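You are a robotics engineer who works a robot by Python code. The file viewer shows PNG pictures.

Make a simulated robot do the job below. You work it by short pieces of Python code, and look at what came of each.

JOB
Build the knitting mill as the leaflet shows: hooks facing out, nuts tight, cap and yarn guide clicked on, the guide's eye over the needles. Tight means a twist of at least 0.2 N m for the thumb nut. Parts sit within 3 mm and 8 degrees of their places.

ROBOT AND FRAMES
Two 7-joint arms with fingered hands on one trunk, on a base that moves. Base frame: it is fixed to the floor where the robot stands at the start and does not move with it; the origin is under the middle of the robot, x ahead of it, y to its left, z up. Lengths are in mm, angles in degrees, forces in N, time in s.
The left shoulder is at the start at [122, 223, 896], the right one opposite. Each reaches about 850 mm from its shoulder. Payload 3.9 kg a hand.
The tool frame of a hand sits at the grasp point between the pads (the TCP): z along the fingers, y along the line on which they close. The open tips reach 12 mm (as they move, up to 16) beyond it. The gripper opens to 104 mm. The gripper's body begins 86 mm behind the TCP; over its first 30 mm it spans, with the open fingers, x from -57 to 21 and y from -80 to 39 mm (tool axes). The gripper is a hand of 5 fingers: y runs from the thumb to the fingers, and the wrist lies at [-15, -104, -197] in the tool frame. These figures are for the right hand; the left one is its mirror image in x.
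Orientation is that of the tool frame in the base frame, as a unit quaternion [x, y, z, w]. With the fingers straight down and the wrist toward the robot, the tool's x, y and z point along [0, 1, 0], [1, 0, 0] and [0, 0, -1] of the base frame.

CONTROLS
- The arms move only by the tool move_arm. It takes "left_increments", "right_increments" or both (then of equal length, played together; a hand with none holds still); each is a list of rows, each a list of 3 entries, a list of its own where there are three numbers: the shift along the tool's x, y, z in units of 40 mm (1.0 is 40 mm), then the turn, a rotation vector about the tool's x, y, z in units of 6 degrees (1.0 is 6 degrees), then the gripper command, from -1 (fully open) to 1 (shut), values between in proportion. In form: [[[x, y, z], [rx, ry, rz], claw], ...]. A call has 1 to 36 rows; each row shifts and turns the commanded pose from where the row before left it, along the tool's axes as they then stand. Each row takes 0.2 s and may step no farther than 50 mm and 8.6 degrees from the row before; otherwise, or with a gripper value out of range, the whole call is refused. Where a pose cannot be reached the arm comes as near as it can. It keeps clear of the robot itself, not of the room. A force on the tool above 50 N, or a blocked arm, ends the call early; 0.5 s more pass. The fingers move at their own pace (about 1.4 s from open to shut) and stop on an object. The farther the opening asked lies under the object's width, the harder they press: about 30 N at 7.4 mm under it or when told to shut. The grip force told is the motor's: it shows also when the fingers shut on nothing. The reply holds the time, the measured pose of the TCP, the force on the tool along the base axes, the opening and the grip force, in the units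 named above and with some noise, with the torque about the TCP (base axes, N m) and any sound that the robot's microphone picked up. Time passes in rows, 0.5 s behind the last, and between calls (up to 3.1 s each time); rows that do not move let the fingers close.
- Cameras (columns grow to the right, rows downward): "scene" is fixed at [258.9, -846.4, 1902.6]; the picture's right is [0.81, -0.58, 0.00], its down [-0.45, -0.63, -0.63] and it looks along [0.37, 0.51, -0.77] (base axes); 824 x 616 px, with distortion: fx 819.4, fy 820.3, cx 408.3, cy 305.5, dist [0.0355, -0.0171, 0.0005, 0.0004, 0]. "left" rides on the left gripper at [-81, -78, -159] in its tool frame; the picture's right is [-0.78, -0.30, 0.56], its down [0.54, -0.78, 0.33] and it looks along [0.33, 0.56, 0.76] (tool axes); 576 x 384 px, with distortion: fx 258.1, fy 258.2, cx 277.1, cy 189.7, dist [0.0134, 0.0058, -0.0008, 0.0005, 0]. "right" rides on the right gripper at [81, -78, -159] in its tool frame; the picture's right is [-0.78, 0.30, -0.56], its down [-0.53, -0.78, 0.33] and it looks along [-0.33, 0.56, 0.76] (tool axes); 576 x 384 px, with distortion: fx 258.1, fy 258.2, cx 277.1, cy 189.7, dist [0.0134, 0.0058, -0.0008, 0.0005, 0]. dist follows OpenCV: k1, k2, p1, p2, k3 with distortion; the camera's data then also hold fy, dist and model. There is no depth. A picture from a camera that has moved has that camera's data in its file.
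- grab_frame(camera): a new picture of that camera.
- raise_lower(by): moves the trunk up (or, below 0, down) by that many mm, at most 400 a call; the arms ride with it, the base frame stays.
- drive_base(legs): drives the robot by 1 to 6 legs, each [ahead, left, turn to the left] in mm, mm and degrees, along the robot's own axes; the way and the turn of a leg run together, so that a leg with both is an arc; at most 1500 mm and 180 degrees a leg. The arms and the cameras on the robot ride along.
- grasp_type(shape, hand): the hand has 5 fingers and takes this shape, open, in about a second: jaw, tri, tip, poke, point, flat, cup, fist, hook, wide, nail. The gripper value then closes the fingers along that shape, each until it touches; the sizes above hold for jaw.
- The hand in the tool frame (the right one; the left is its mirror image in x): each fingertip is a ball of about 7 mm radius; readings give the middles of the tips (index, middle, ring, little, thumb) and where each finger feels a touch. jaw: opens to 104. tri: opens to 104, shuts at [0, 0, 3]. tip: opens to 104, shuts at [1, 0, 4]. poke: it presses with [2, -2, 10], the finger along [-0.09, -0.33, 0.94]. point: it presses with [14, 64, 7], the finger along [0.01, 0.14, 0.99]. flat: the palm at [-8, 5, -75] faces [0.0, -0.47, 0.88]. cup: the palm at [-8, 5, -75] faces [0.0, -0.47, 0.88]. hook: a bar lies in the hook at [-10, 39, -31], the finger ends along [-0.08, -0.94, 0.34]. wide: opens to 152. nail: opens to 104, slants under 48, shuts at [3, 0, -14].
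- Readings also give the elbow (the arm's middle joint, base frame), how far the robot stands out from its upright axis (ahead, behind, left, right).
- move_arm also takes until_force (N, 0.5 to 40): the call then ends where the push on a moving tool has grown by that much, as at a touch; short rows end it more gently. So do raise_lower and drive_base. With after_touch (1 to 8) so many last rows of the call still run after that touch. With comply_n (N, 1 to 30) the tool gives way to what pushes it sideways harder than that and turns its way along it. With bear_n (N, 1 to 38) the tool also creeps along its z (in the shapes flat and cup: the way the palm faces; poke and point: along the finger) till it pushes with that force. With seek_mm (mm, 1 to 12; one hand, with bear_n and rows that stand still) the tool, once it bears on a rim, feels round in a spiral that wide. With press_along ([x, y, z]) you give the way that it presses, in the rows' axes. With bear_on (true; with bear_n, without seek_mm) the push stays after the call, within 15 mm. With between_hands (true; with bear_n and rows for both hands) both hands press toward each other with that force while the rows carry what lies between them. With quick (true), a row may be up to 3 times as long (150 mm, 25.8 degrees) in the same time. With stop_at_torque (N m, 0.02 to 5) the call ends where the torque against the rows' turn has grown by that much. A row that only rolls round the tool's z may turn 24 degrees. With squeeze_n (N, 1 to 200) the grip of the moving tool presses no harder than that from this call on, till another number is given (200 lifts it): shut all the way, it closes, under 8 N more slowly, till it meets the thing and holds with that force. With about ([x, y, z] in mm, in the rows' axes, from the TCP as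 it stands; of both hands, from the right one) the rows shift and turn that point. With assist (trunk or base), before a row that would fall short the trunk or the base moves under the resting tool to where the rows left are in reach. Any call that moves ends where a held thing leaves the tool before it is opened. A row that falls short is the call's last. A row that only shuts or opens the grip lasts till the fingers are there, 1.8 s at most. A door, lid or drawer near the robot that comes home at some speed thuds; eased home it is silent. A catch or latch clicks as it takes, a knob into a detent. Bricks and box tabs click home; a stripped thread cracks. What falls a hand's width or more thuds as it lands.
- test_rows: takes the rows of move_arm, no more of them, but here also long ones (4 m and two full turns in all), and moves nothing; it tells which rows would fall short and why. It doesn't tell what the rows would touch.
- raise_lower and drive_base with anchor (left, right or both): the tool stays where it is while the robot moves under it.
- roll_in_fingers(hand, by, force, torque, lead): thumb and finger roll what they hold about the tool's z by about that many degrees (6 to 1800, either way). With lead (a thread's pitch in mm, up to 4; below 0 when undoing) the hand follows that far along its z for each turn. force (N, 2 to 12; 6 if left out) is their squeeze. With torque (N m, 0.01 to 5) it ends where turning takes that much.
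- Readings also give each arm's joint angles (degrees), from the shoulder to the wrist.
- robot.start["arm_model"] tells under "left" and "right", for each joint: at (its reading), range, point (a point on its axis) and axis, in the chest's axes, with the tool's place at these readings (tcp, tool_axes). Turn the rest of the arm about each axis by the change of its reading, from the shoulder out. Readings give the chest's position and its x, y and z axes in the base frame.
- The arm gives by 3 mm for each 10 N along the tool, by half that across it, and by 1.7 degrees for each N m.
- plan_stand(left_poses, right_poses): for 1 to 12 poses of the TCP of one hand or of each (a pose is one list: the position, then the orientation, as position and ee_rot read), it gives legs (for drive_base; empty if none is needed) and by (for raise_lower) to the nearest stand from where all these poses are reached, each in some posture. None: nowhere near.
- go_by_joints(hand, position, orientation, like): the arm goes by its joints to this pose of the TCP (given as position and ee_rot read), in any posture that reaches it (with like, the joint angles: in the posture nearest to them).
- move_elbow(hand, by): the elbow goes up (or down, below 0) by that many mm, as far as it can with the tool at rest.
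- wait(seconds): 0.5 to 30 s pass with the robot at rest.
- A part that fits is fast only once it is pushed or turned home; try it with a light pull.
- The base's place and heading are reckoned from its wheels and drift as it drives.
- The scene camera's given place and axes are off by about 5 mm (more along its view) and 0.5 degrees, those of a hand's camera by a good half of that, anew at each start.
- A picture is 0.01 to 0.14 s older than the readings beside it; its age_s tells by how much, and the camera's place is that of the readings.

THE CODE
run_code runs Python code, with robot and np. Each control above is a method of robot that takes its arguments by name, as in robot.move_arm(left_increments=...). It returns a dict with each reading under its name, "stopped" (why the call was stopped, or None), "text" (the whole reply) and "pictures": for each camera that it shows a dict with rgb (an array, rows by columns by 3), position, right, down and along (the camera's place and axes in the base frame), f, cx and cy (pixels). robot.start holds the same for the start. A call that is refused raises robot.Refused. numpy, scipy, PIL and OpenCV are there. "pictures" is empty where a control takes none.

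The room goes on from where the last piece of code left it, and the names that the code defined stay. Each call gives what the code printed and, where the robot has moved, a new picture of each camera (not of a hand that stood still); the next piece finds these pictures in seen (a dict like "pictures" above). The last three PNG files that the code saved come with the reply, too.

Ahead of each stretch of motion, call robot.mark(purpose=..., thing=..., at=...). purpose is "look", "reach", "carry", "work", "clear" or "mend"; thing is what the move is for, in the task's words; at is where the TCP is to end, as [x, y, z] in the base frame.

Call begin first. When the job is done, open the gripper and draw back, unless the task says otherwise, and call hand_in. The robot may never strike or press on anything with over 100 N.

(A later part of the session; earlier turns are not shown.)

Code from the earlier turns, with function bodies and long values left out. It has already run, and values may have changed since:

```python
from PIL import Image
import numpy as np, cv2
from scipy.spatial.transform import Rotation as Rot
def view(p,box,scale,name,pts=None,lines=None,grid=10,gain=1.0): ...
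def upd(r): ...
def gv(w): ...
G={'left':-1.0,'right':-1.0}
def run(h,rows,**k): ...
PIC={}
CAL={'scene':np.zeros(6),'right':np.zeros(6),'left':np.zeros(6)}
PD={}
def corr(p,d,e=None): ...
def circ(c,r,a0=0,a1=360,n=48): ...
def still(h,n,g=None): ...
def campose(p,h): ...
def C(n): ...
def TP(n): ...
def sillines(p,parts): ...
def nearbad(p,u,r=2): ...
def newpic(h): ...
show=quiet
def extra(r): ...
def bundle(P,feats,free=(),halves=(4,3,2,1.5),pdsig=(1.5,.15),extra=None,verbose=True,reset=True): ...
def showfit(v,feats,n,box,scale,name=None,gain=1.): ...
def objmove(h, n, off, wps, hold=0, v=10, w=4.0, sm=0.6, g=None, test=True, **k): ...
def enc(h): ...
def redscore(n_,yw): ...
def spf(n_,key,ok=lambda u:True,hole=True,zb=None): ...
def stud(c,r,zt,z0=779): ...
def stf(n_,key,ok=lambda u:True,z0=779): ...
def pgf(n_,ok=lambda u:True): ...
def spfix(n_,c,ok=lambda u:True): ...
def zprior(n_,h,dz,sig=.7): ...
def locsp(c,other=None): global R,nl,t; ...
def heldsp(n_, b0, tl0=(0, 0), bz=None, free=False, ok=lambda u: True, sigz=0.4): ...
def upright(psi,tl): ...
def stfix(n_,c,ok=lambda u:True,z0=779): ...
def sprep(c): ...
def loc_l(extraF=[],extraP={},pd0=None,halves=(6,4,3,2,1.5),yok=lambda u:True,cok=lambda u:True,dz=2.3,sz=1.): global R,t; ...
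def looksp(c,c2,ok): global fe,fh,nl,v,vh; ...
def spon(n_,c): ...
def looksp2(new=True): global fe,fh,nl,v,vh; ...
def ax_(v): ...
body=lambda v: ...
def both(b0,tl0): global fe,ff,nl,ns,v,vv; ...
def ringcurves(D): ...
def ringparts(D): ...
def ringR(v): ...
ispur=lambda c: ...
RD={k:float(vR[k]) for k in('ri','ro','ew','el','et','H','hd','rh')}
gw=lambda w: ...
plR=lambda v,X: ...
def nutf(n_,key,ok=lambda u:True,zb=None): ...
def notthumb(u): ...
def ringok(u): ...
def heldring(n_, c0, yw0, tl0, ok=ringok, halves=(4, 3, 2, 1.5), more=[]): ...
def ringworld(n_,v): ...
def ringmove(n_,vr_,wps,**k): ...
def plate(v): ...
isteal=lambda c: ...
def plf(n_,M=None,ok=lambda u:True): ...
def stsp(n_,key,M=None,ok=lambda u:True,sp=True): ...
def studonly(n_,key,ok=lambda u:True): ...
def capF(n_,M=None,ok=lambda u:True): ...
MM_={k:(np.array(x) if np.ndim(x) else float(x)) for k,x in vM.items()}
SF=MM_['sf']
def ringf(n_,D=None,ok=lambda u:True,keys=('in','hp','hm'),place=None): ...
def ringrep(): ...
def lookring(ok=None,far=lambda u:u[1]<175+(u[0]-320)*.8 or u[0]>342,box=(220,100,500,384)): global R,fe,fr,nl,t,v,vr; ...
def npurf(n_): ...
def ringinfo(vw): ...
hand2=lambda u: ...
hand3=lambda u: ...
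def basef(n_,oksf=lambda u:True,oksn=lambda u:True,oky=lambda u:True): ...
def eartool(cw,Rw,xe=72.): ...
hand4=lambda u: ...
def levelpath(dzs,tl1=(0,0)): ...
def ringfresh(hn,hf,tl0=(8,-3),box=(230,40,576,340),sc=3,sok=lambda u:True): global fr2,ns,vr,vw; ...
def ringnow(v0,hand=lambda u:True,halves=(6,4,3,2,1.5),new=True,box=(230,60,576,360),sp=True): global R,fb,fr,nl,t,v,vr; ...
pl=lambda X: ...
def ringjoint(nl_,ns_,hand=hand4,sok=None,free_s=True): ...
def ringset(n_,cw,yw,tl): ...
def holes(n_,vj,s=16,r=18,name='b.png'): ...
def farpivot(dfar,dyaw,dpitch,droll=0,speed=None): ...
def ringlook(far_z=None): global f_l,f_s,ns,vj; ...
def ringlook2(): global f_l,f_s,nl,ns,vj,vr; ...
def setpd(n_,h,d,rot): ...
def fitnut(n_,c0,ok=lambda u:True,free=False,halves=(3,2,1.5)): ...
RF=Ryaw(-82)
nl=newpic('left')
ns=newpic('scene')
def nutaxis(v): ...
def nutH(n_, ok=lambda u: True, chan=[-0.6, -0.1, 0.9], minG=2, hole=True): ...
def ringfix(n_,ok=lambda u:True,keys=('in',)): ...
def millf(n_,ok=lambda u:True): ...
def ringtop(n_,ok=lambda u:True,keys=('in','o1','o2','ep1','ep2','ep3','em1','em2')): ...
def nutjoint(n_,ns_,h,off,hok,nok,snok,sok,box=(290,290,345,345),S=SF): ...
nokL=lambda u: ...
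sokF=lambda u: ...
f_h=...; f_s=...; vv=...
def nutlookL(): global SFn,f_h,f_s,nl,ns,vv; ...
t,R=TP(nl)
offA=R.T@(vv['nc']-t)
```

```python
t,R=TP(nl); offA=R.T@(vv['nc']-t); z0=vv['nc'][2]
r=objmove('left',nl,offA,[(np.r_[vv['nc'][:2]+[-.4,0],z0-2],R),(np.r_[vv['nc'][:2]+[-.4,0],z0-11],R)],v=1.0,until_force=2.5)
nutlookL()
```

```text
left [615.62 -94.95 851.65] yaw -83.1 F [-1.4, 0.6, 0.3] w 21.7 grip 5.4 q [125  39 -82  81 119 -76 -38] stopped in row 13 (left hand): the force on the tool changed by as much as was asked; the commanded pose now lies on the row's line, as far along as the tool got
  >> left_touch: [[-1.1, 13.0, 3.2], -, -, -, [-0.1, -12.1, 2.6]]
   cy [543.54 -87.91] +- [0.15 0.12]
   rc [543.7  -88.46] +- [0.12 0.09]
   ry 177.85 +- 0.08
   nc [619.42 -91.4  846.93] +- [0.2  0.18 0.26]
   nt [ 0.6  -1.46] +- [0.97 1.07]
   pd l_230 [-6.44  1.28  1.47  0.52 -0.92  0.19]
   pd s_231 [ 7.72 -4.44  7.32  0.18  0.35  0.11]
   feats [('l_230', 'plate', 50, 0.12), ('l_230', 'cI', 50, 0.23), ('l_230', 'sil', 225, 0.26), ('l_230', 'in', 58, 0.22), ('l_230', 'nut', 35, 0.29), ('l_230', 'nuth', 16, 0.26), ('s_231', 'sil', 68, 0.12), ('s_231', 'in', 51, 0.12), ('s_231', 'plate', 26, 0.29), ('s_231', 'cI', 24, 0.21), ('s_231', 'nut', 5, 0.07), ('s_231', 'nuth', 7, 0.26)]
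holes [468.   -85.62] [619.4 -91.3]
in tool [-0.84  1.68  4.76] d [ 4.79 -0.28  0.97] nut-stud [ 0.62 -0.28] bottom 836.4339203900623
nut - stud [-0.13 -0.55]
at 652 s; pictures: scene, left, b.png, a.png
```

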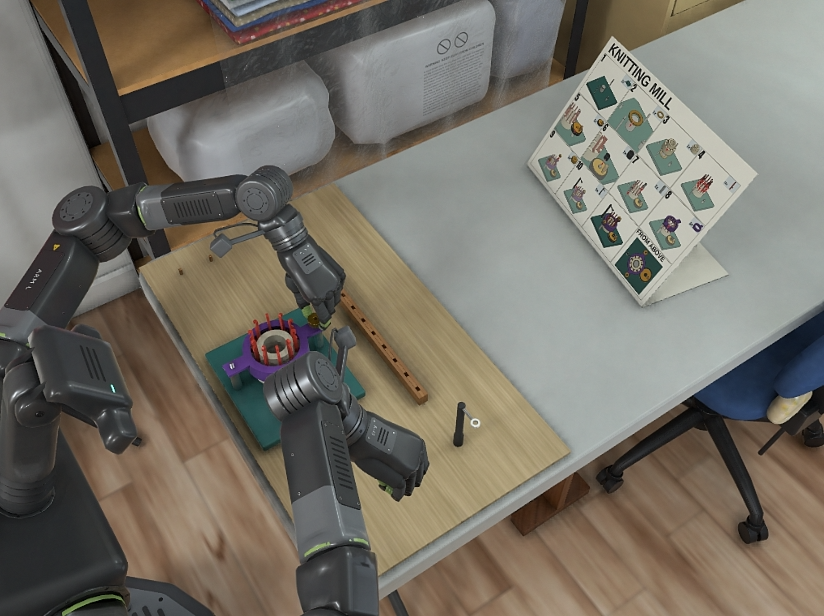

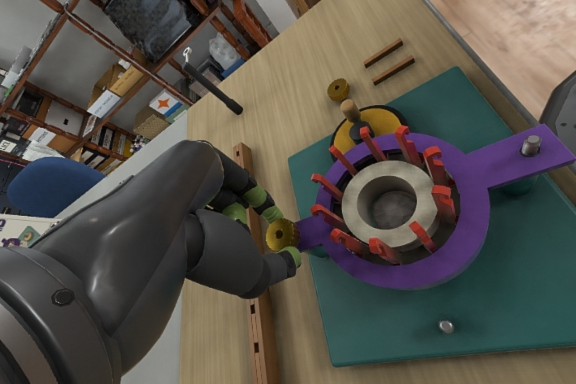

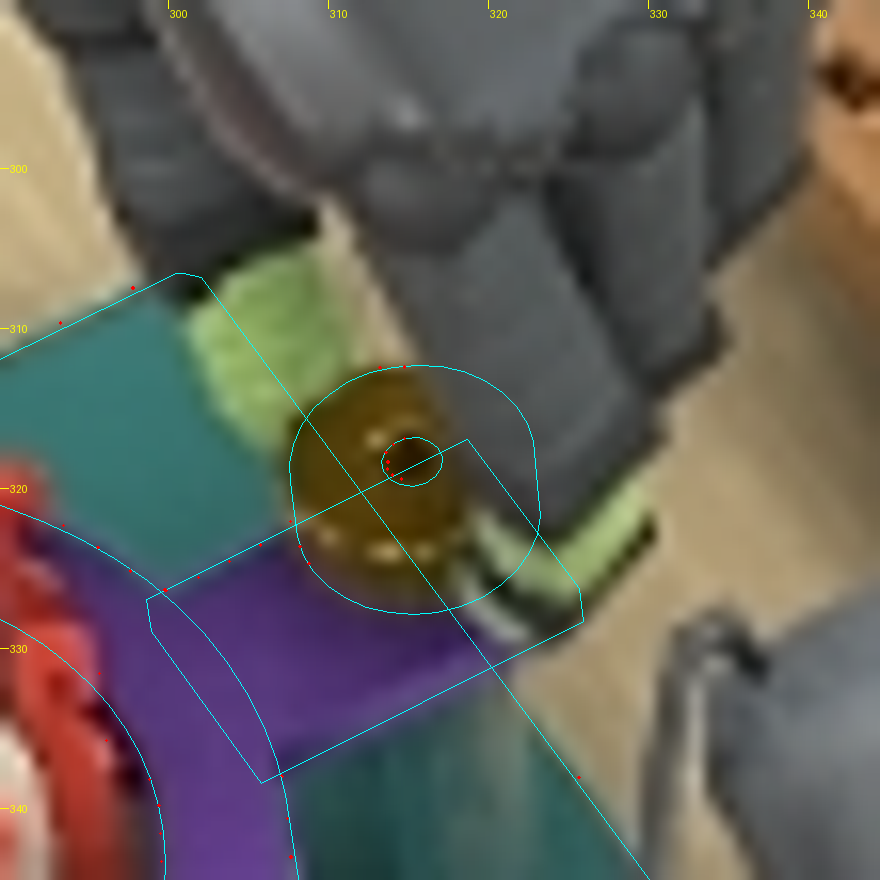

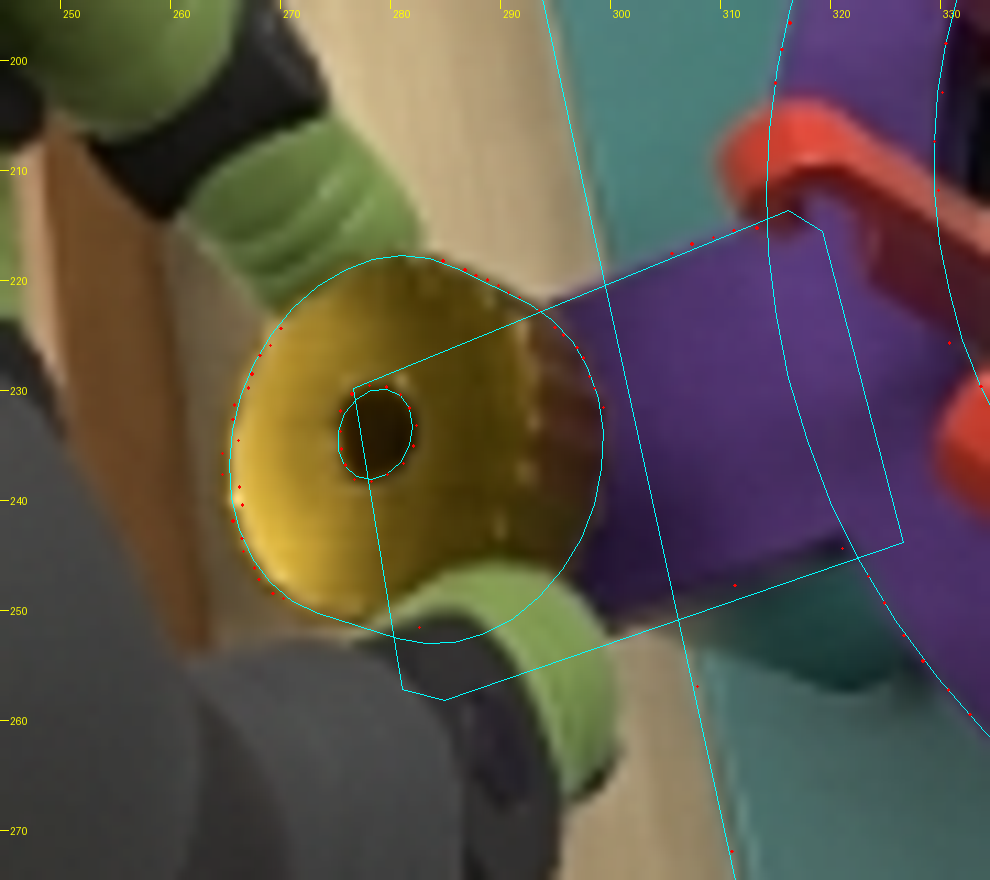

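```python
t,R=TP(nl); offA=R.T@(vv['nc']-t)
robot.mark(purpose='work',thing='thumb nut',at=[615,-95,850])
r=objmove('left',nl,offA,[(vv['nc']+[-.9,0.1,0],R)],v=.5,hold=3,bear_n=1.5)
nutlookL()
```

```text
left [614.34 -94.72 851.52] yaw -83.1 F [-0.5, 0.6, 1.8] w 21.8 grip 5.0 q [124  39 -82  82 119 -76 -38] 
  >> left_mean force: [-0.96, 0.78, 1.87] | left_touch: [[-1.1, 13.0, 3.4], -, -, -, [-0.6, -12.4, 2.6]] | right_mean force: [-0.02, 0.25, -0.31]
   cy [543.56 -87.77] +- [0.14 0.11]
   rc [543.7 -88.4] +- [0.12 0.09]
   ry 177.85 +- 0.06
   nc [619.45 -91.35 846.74] +- [0.2  0.16 0.25]
   nt [ 1.22 -1.51] +- [0.94 1.11]
   pd l_232 [-6.73  1.86  2.31  0.44 -0.85  0.22]
   pd s_233 [ 9.89 -6.12  7.95  0.25  0.44  0.1 ]
   feats [('l_232', 'plate', 53, 0.09), ('l_232', 'cI', 50, 0.22), ('l_232', 'sil', 230, 0.32), ('l_232', 'in', 59, 0.26), ('l_232', 'nut', 36, 0.25), ('l_232', 'nuth', 16, 0.18), ('s_233', 'sil', 68, 0.11), ('s_233', 'in', 51, 0.11), ('s_233', 'plate', 24, 0.26), ('s_233', 'cI', 25, 0.24), ('s_233', 'nut', 4, 0.08), ('s_233', 'nuth', 7, 0.35)]
holes [468.   -85.56] [619.4  -91.23]
in tool [-0.43  1.59  4.34] d [ 4.61 -0.42  0.56] nut-stud [ 0.66 -0.23] bottom 836.2372464404231
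nut - stud [-0.1  -0.56]
at 654 s; pictures: scene, b.png, a.png
```

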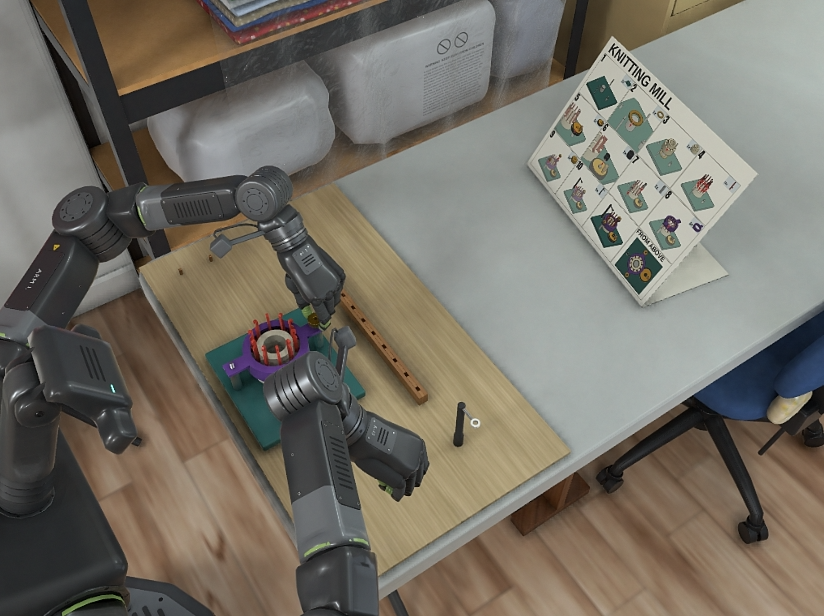

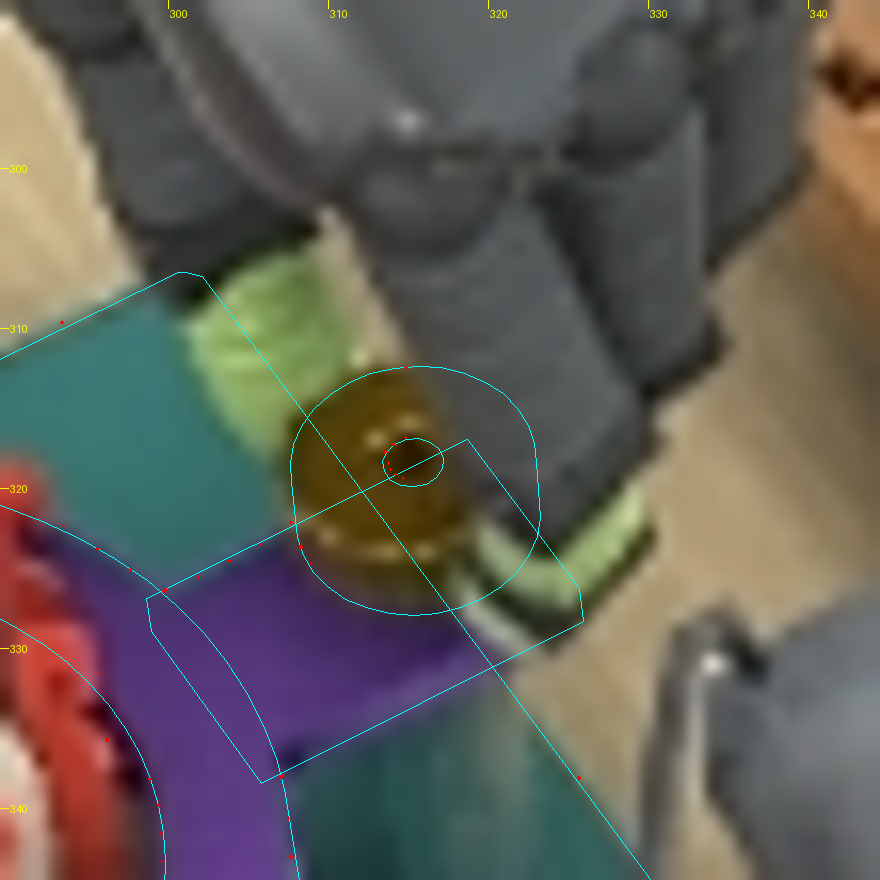

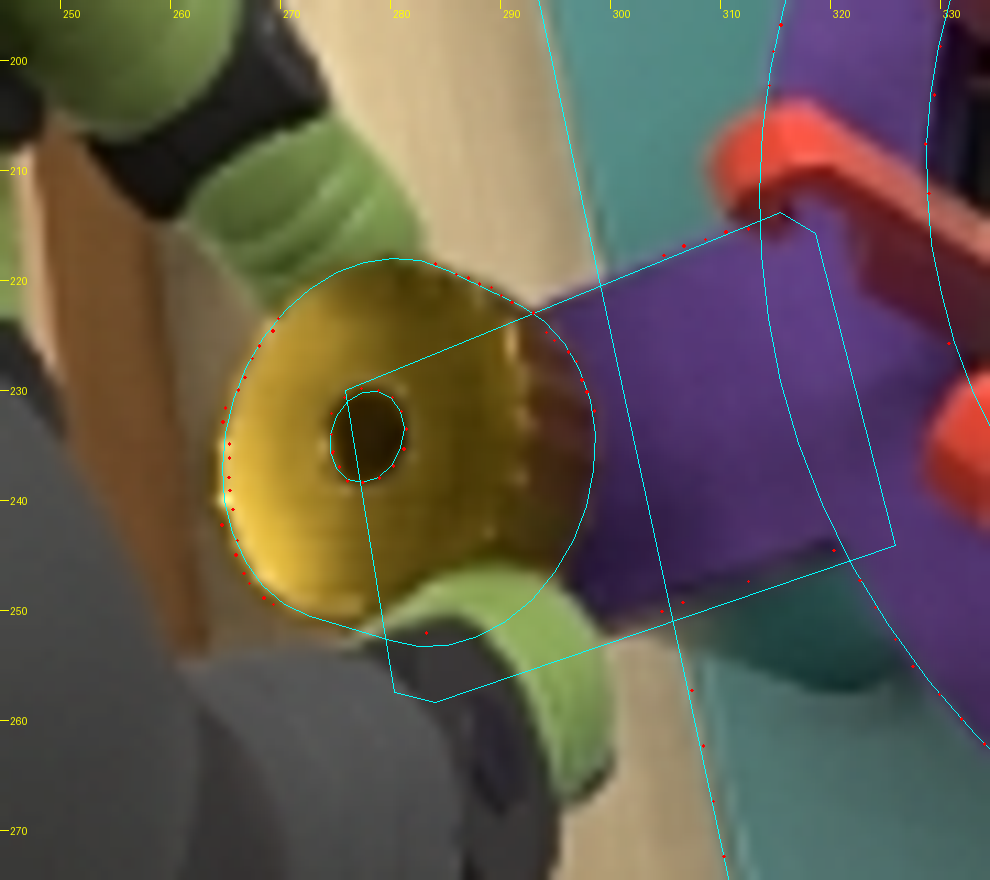

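```python
r=upd(robot.roll_in_fingers(hand='left',by=1080,force=6,torque=0.08,lead=1.0)); print(r['text'])
```

```text
time: 713.1
left_position: [614.8, -95.4, 845.9]
left_ee_rot: [0.998, 0.06, 0.007, 0.007]
left_wrist_force: [-1.2, -0.4, 1.0]
left_wrist_torque: [0.0, 0.02, 0.04]
left_gripper_width: 31.7
left_finger_force: 0.0
left_shape: tip
left_fingertips: [[-2.0, 23.1, 3.4], [9.2, -3.5, -49.9], [25.0, -6.2, -56.5], [36.1, -6.6, -63.6], [1.4, -22.3, 2.2]]
left_joint angles: [124.2, 39.5, -81.5, 81.8, 118.9, -75.7, -37.8]
left_elbow: [391.7, 204.0, 955.9]
right_position: [538.0, -422.4, 900.6]
right_ee_rot: [0.941, 0.338, 0.0, 0.001]
right_wrist_force: [0.3, 0.7, -0.1]
right_wrist_torque: [0.02, 0.03, 0.0]
right_gripper_width: 27.4
right_finger_force: 0.1
right_shape: tip
right_fingertips: [[-0.3, 21.8, 3.8], [-8.4, -4.0, -47.3], [-25.1, -6.7, -55.2], [-36.7, -7.7, -61.7], [-0.3, -23.0, 3.3]]
right_joint angles: [152.2, 38.5, -100.9, 108.9, -91.4, 109.6, -69.3]
right_elbow: [324.5, -623.4, 1068.6]
trunk travel left (down, up): [-54.0, 337.0]
robot x, y, heading: [3.3, -206.6, -1.2]
stands out: [672.0, 456.0, 488.0, 480.0]
chest position: [90.7, -205.8, 916.2]
chest axes: [[0.9193, -0.0193, -0.393], [0.021, 0.9998, -0.0001], [0.3929, -0.0082, 0.9195]]
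fingers rolled: 1076.0
strokes: 30
at 713 s; pictures: scene, left
```

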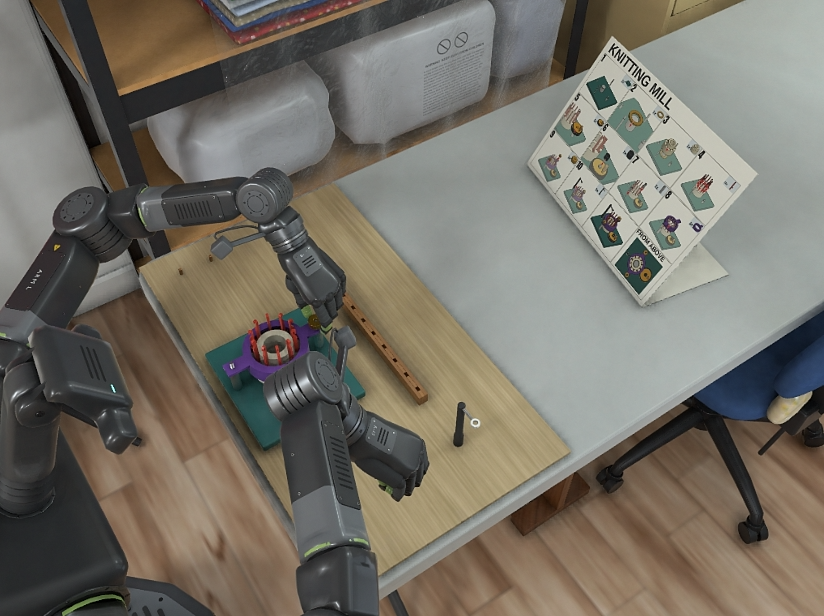

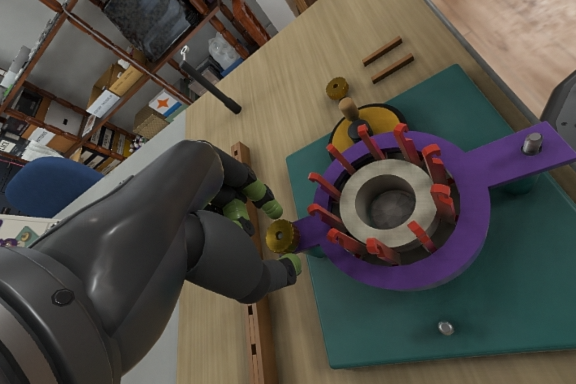

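```python
G['left']=gv(31)
def nutjoint2(n_,ns_,h,c0,hok,nok,snok,sok,box=(290,290,345,345)):
    npur=npurf(n_); nps=npurf(ns_)
    f_h=plf(n_,MM_,lambda u:npur(u) and hok(u))+[dict(n=n_,kind='c',t='cI',f=lambda v:circ(np.r_[v['cy'],838.66],18.2,n=50),ok=lambda u:npur(u) and hok(u) and not nearbad(PIC[n_],u),sig=.6)]+ringfix(n_,hok)+nutH(n_,nok)
    f_s=ringfix(ns_,sok)+plf(ns_,MM_,nps)+[dict(n=ns_,kind='c',t='cI',f=lambda v:circ(np.r_[v['cy'],838.66],18.2,n=50),ok=lambda u:u[1]<343 and sok(u),sig=.6)]+(nutH(ns_,snok) if snok else [])
    vv=bundle(dict(cy=([543.4,-87.85],.3),rc=([543.6,-88.4],.3),ry=(177.8,.3),nc=(c0,[.25,.25,3]),nt=([0,0],.5)),f_h+f_s,free=[n_,ns_],halves=(3,2.5,2,1.5),pdsig=(6,.5),reset=False)
    t,R=TP(n_); print('in tool',R.T@(vv['nc']-t),'d',t-enc(h)[0],'bottom',vv['nc'][2]-10.5)
    im=showfit(vv,f_s,ns_,box,16,None,gain=1.4); im.save('b.png'); return vv,f_h,f_s
def nutlookL2(z):
    global nl,ns,vv,f_h,f_s
    n0,s0=nl,ns; nl=newpic('left'); ns=newpic('scene'); PD[nl]=PD[n0].copy(); PD[ns]=PD[s0].copy()
    fm=millf(nl,lambda u:u[0]>304); bundle(dict(cy=([543.5,-87.87],.2),rc=([543.67,-88.53],.2),ry=(177.6,.2)),fm,free=[nl],halves=(6,4,3,2),pdsig=(6,.6),reset=False,verbose=False)
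    vv,f_h,f_s=nutjoint2(nl,ns,'left',np.array([619.45,-91.3,z]),lambda u:u[0]>304,lambda u:True,lambda u:u[0]<316 and u[1]<329 and not(u[0]>313.5 and u[1]<315),sokF)
    showfit(vv,f_h,nl,(245,195,335,275),11,'a.png',gain=1.5)
nutlookL2(845)
```

```text
cy [543.56 -87.9 ] +- [0.12 0.13]
   rc [543.71 -88.45] +- [0.11 0.11]
   ry 177.97 +- 0.08
   nc [619.18 -91.26 843.45] +- [0.16 0.15 0.25]
   nt [ 0.1  -0.41] +- [0.44 0.49]
   pd l_234 [-6.61  0.99  1.19  0.56 -0.74  0.07]
   pd s_235 [ 9.14 -7.03  7.45  0.28  0.41  0.17]
   feats [('l_234', 'plate', 50, 0.13), ('l_234', 'cI', 50, 0.24), ('l_234', 'sil', 224, 0.28), ('l_234', 'in', 59, 0.24), ('l_234', 'nut', 67, 0.17), ('l_234', 'nuth', 16, 0.32), ('s_235', 'sil', 69, 0.12), ('s_235', 'in', 50, 0.12), ('s_235', 'plate', 24, 0.27), ('s_235', 'cI', 24, 0.21), ('s_235', 'nut', 8, 0.31), ('s_235', 'nuth', 6, 0.12)]
in tool [-0.63  0.77  4.44] d [ 5.21 -0.08  1.38] bottom 832.9527459553972
at 713 s; pictures: b.png, a.png
```

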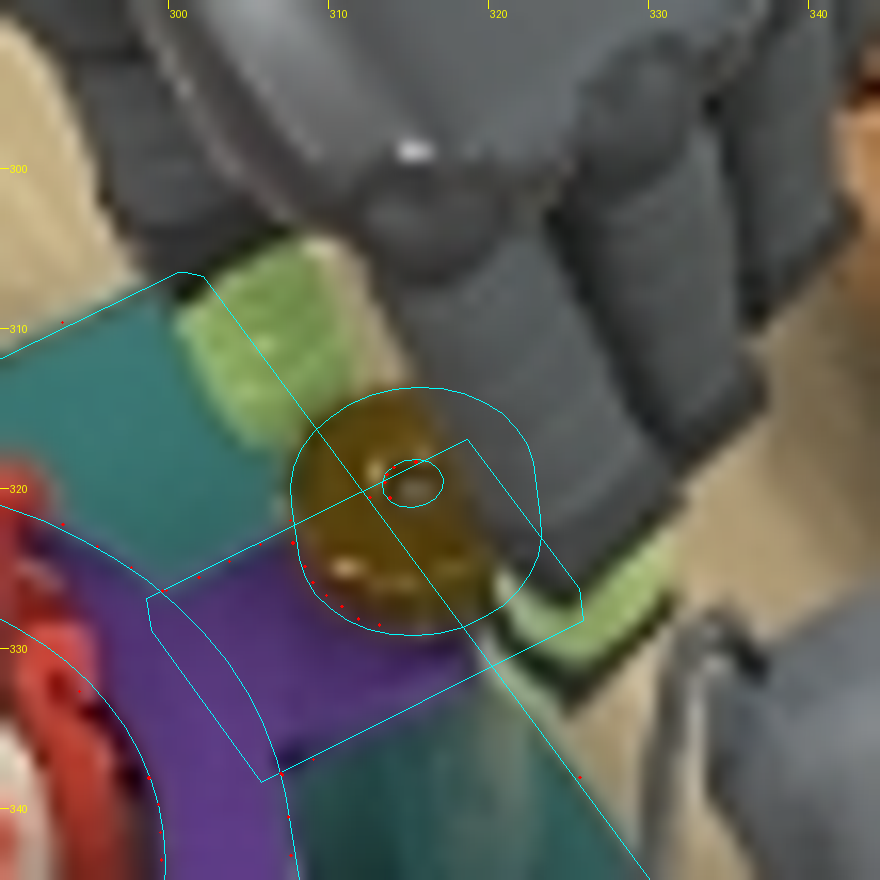

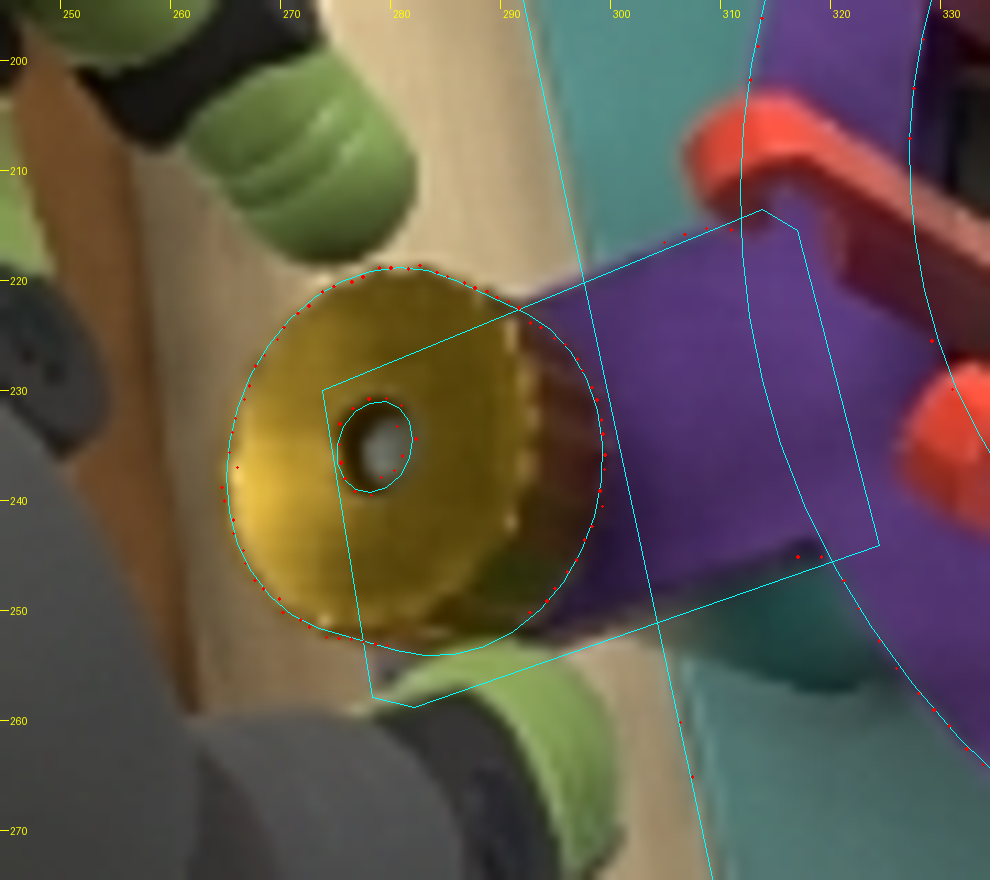

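```python
r=upd(robot.roll_in_fingers(hand='left',by=1080,force=6,torque=0.08,lead=1.0)); show('left'); extra(r); print(r['left_wrist_torque'])
nutlookL2(842.5)
```

```text
left [616.12 -94.75 847.89] yaw -84.6 F [0.2, -0.3, -0.2] w 43.8 grip 0.1 q [123  39 -80  80 119 -78 -39] the twist at the wrist rose to the torque asked for
  >> fingers rolled: 175.0 | strokes: 5 | stopped: the twist at the wrist rose to the torque asked for
[0.01, 0.0, 0.01]
   cy [543.56 -87.98] +- [0.14 0.11]
   rc [543.62 -88.37] +- [0.11 0.1 ]
   ry 177.8 +- 0.07
   nc [619.11 -91.21 843.63] +- [0.16 0.14 0.24]
   nt [ 0.11 -0.28] +- [0.44 0.46]
   pd l_236 [-5.66  1.78  1.07  0.2  -0.73 -0.28]
   pd s_237 [ 9.58 -5.72  5.27  0.26  0.4  -0.05]
   feats [('l_236', 'plate', 51, 0.09), ('l_236', 'cI', 48, 0.26), ('l_236', 'sil', 219, 0.24), ('l_236', 'in', 58, 0.24), ('l_236', 'nut', 76, 0.17), ('l_236', 'nuth', 16, 0.24), ('s_237', 'sil', 69, 0.12), ('s_237', 'in', 52, 0.12), ('s_237', 'plate', 23, 0.16), ('s_237', 'cI', 25, 0.27), ('s_237', 'nut', 11, 0.23), ('s_237', 'nuth', 6, 0.64)]
in tool [-1.37  1.15  4.67] d [ 5.09 -1.11  1.14] bottom 833.1315443044294
at 736 s; pictures: scene, left, b.png, a.png
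```

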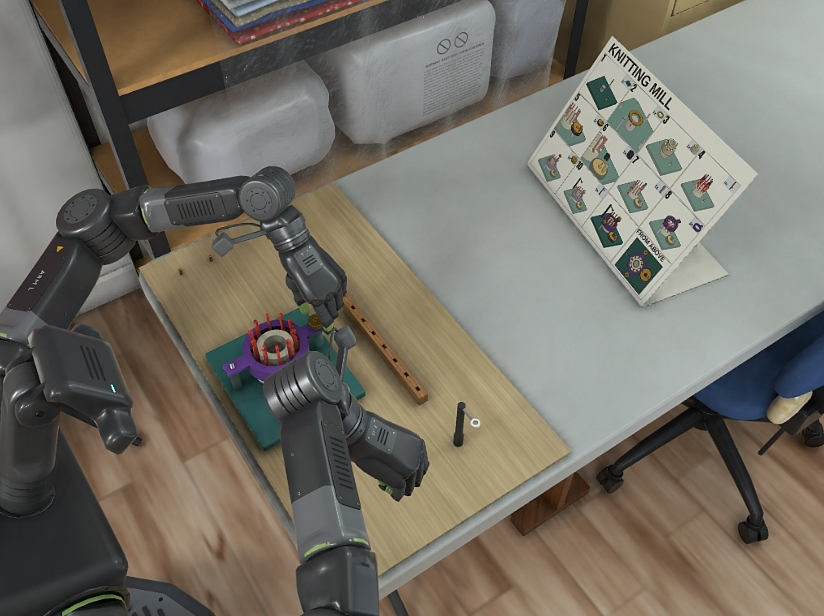

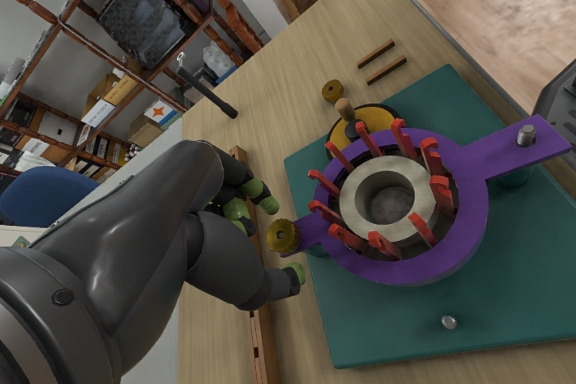

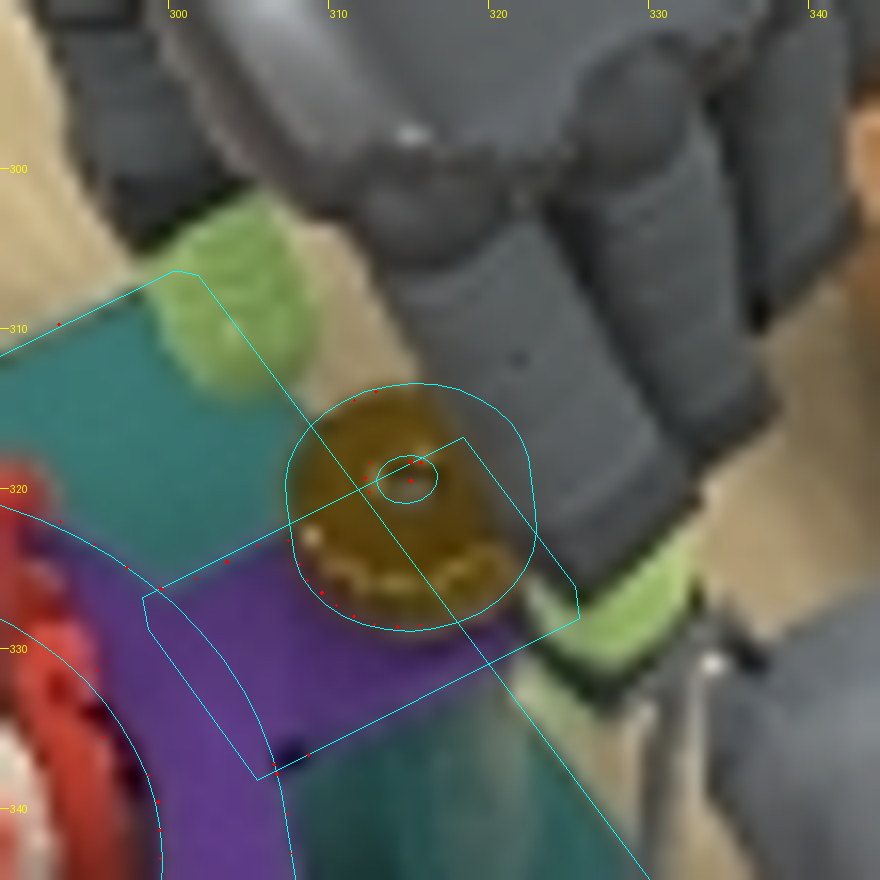

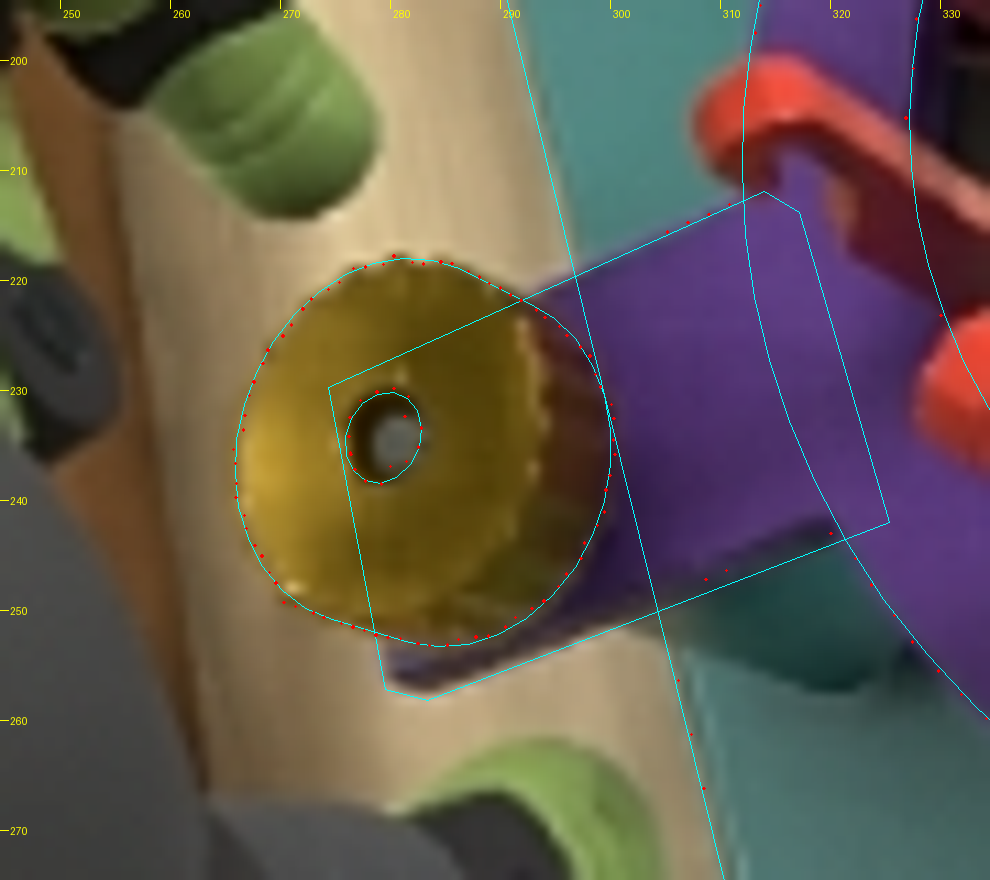

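```python
G['left']=gv(43)
rows=[[[-.6/40,0,0],[0,0,0],gv(34)],[[-.6/40,0,0],[0,0,0],gv(30)]]+still('left',3,1.0)
r=run('left',rows,squeeze_n=30); print(r['left_wrist_torque'],r['left_fingertips'])
nl0=nl; nl=newpic('left'); PD[nl]=PD[nl0].copy(); view(C(nl),(245,195,335,275),11,'a.png',gain=1.5)
```

```text
left [614.68 -94.84 848.24] yaw -84.7 F [-0.2, 0.1, -0.8] w 21.3 grip 30.0 q [123  39 -80  81 119 -78 -39] 
  >> left_mean force: [0.66, -0.27, 0.16] | left_touch: [[-0.3, 14.2, 3.2], -, -, -, [-0.3, -10.6, 1.9]] | right_mean force: [0.05, 0.07, 0.02]
[0.0, 0.01, -0.06] [[-1.0, 17.4, 2.9], [9.5, -2.5, -58.1], [25.2, -5.9, -64.5], [36.3, -6.4, -70.4], [0.9, -15.8, 1.5]]
at 738 s; pictures: scene, left, a.png
```

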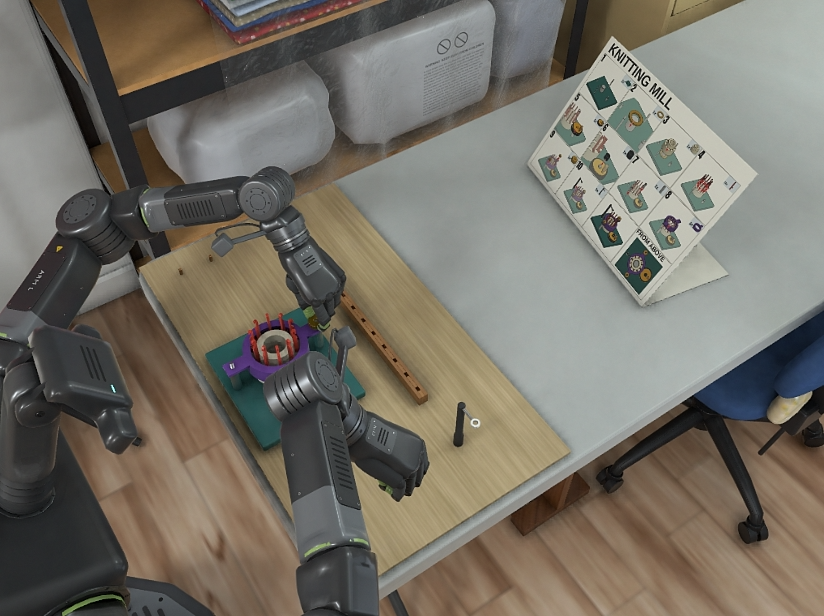

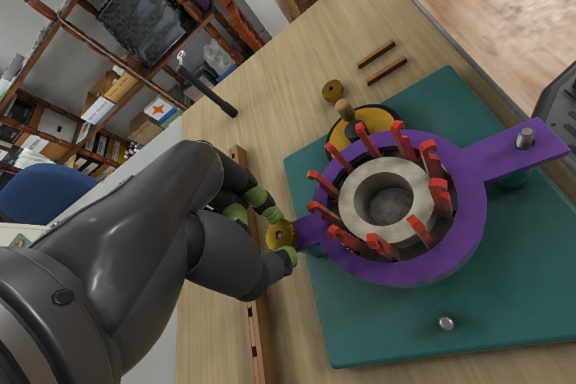

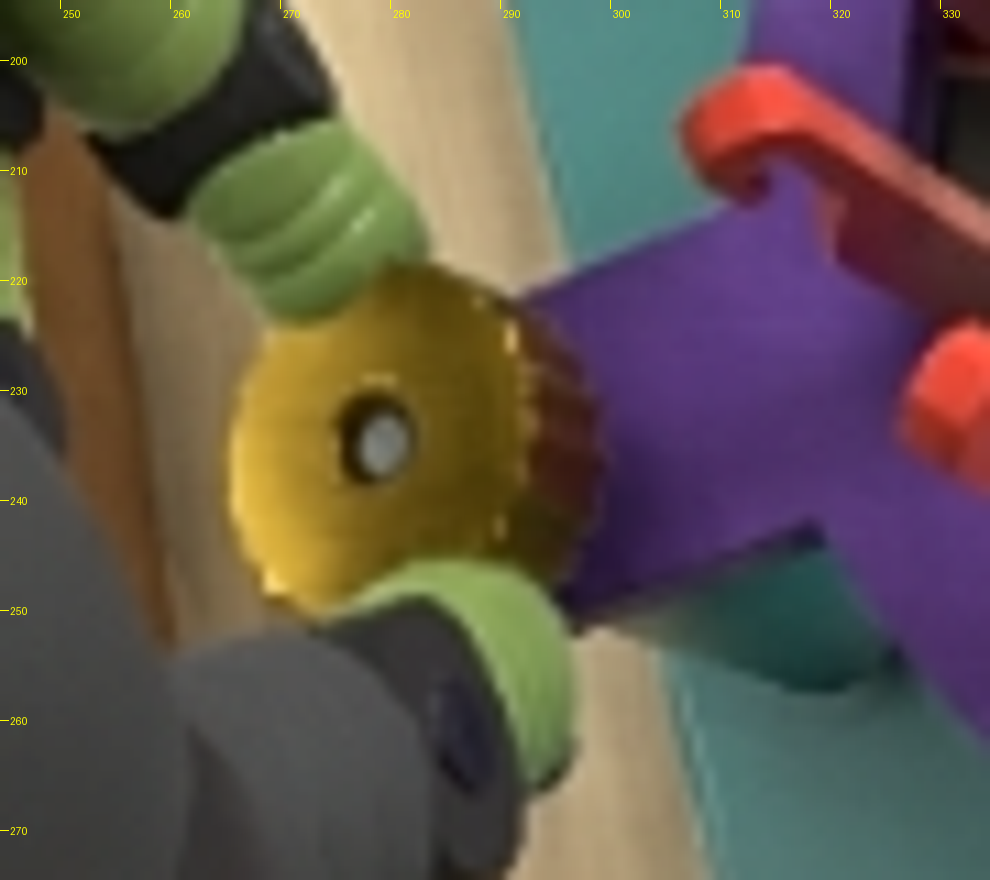

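```python
rows=[[[0,0,(.3 if i<4 else 0)/40],[0,0,2/6],1.0] for i in range(7)]
r=run('left',rows,stop_at_torque=.33,about=[0,1.3,4]); print(r['left_wrist_torque'],r['left_fingertips'])
nl0=nl; nl=newpic('left'); PD[nl]=PD[nl0].copy(); ns=newpic('scene'); PD[ns]=PD['s_237'].copy()
view(C(nl),(245,195,335,275),11,'a.png',gain=1.5)
view(C(ns),(200,295,370,455),6,'b.png',lines=sillines(C(ns),plate(MM_)))
```

```text
left [616.14 -93.97 847.84] yaw -98.2 F [5.1, -0.9, 1.4] w 21.3 grip 29.9 q [121  35 -77  73 122 -86 -54] 
  >> left_touch: [[-0.8, 14.2, 2.8], -, -, -, [-2.5, -10.9, 1.5]]
[0.02, -0.01, 0.09] [[0.0, 17.6, 2.6], [9.3, -2.4, -57.8], [25.2, -3.9, -65.5], [36.3, -6.4, -70.4], [-2.5, -16.0, 2.3]]
at 740 s; pictures: scene, left, a.png, b.png
```

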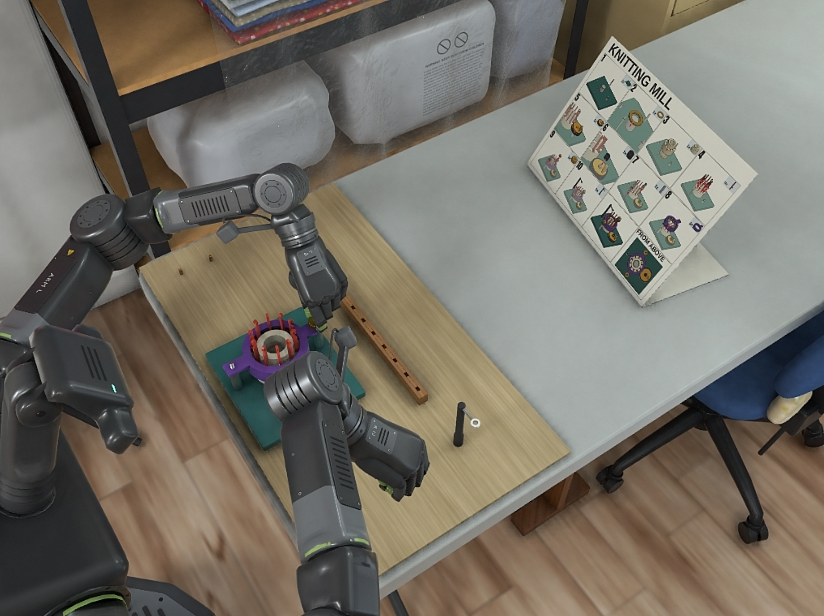

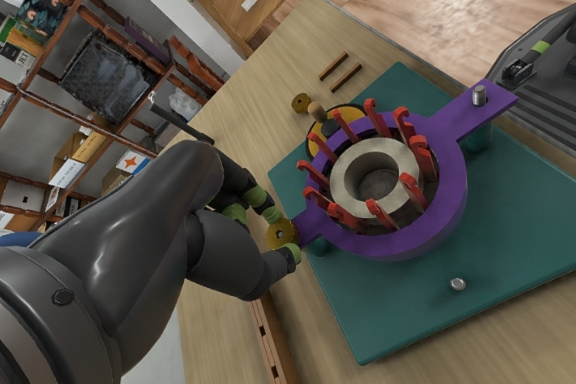

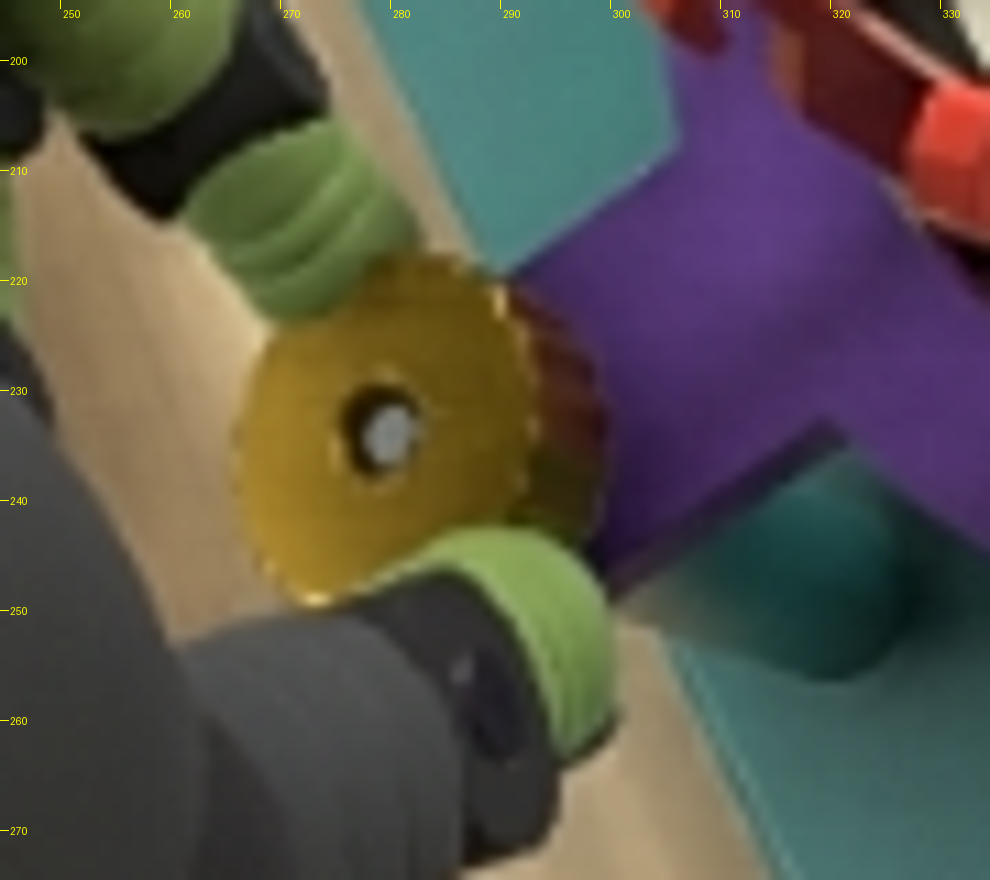

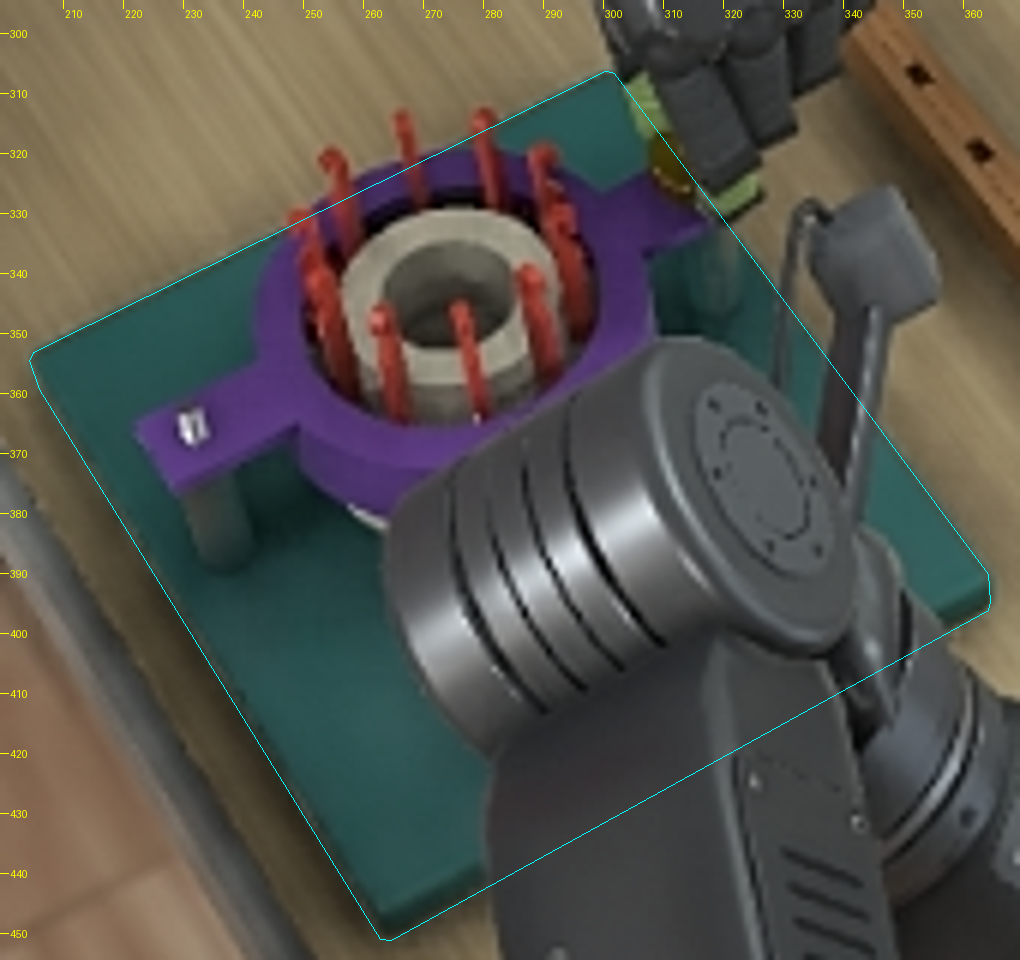

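```python
rows=[[[.4/40,0,0],[0,0,2/6],1.0] for i in range(6)]+still('left',2)
r=run('left',rows,stop_at_torque=.22,about=[0,1.3,4]); print(r['left_wrist_torque'],r['left_fingertips'])
def peekL():
    global nl,ns
    nl0=nl; nl=newpic('left'); PD[nl]=PD[nl0].copy(); ns=newpic('scene'); PD[ns]=PD['s_237'].copy()
    a=view(C(nl),(245,195,335,275),8,None,gain=1.5); b=view(C(ns),(200,295,370,455),4,None,lines=sillines(C(ns),plate(MM_)))
    im=Image.new('RGB',(1400,640)); im.paste(a,(0,0)); im.paste(b,(720,0)); im.save('a.png')
peekL()
```

```text
left [617.49 -95.67 847.92] yaw -110.3 F [0.5, 1.8, 2.4] w 21.1 grip 30.0 q [122  30 -78  65 126 -94 -66] 
  >> left_mean force: [-0.08, 2.02, 2.38] | left_touch: [[-0.8, 12.6, 2.0], -, -, -, [-2.6, -10.4, 1.7]] | right_mean force: [0.02, -0.05, 0.1]
[0.0, 0.01, 0.15] [[0.0, 17.6, 2.6], [9.3, -2.4, -57.8], [25.2, -3.9, -65.5], [36.3, -6.4, -70.4], [-4.0, -16.7, 1.9]]
at 742 s; pictures: scene, left, a.png
```

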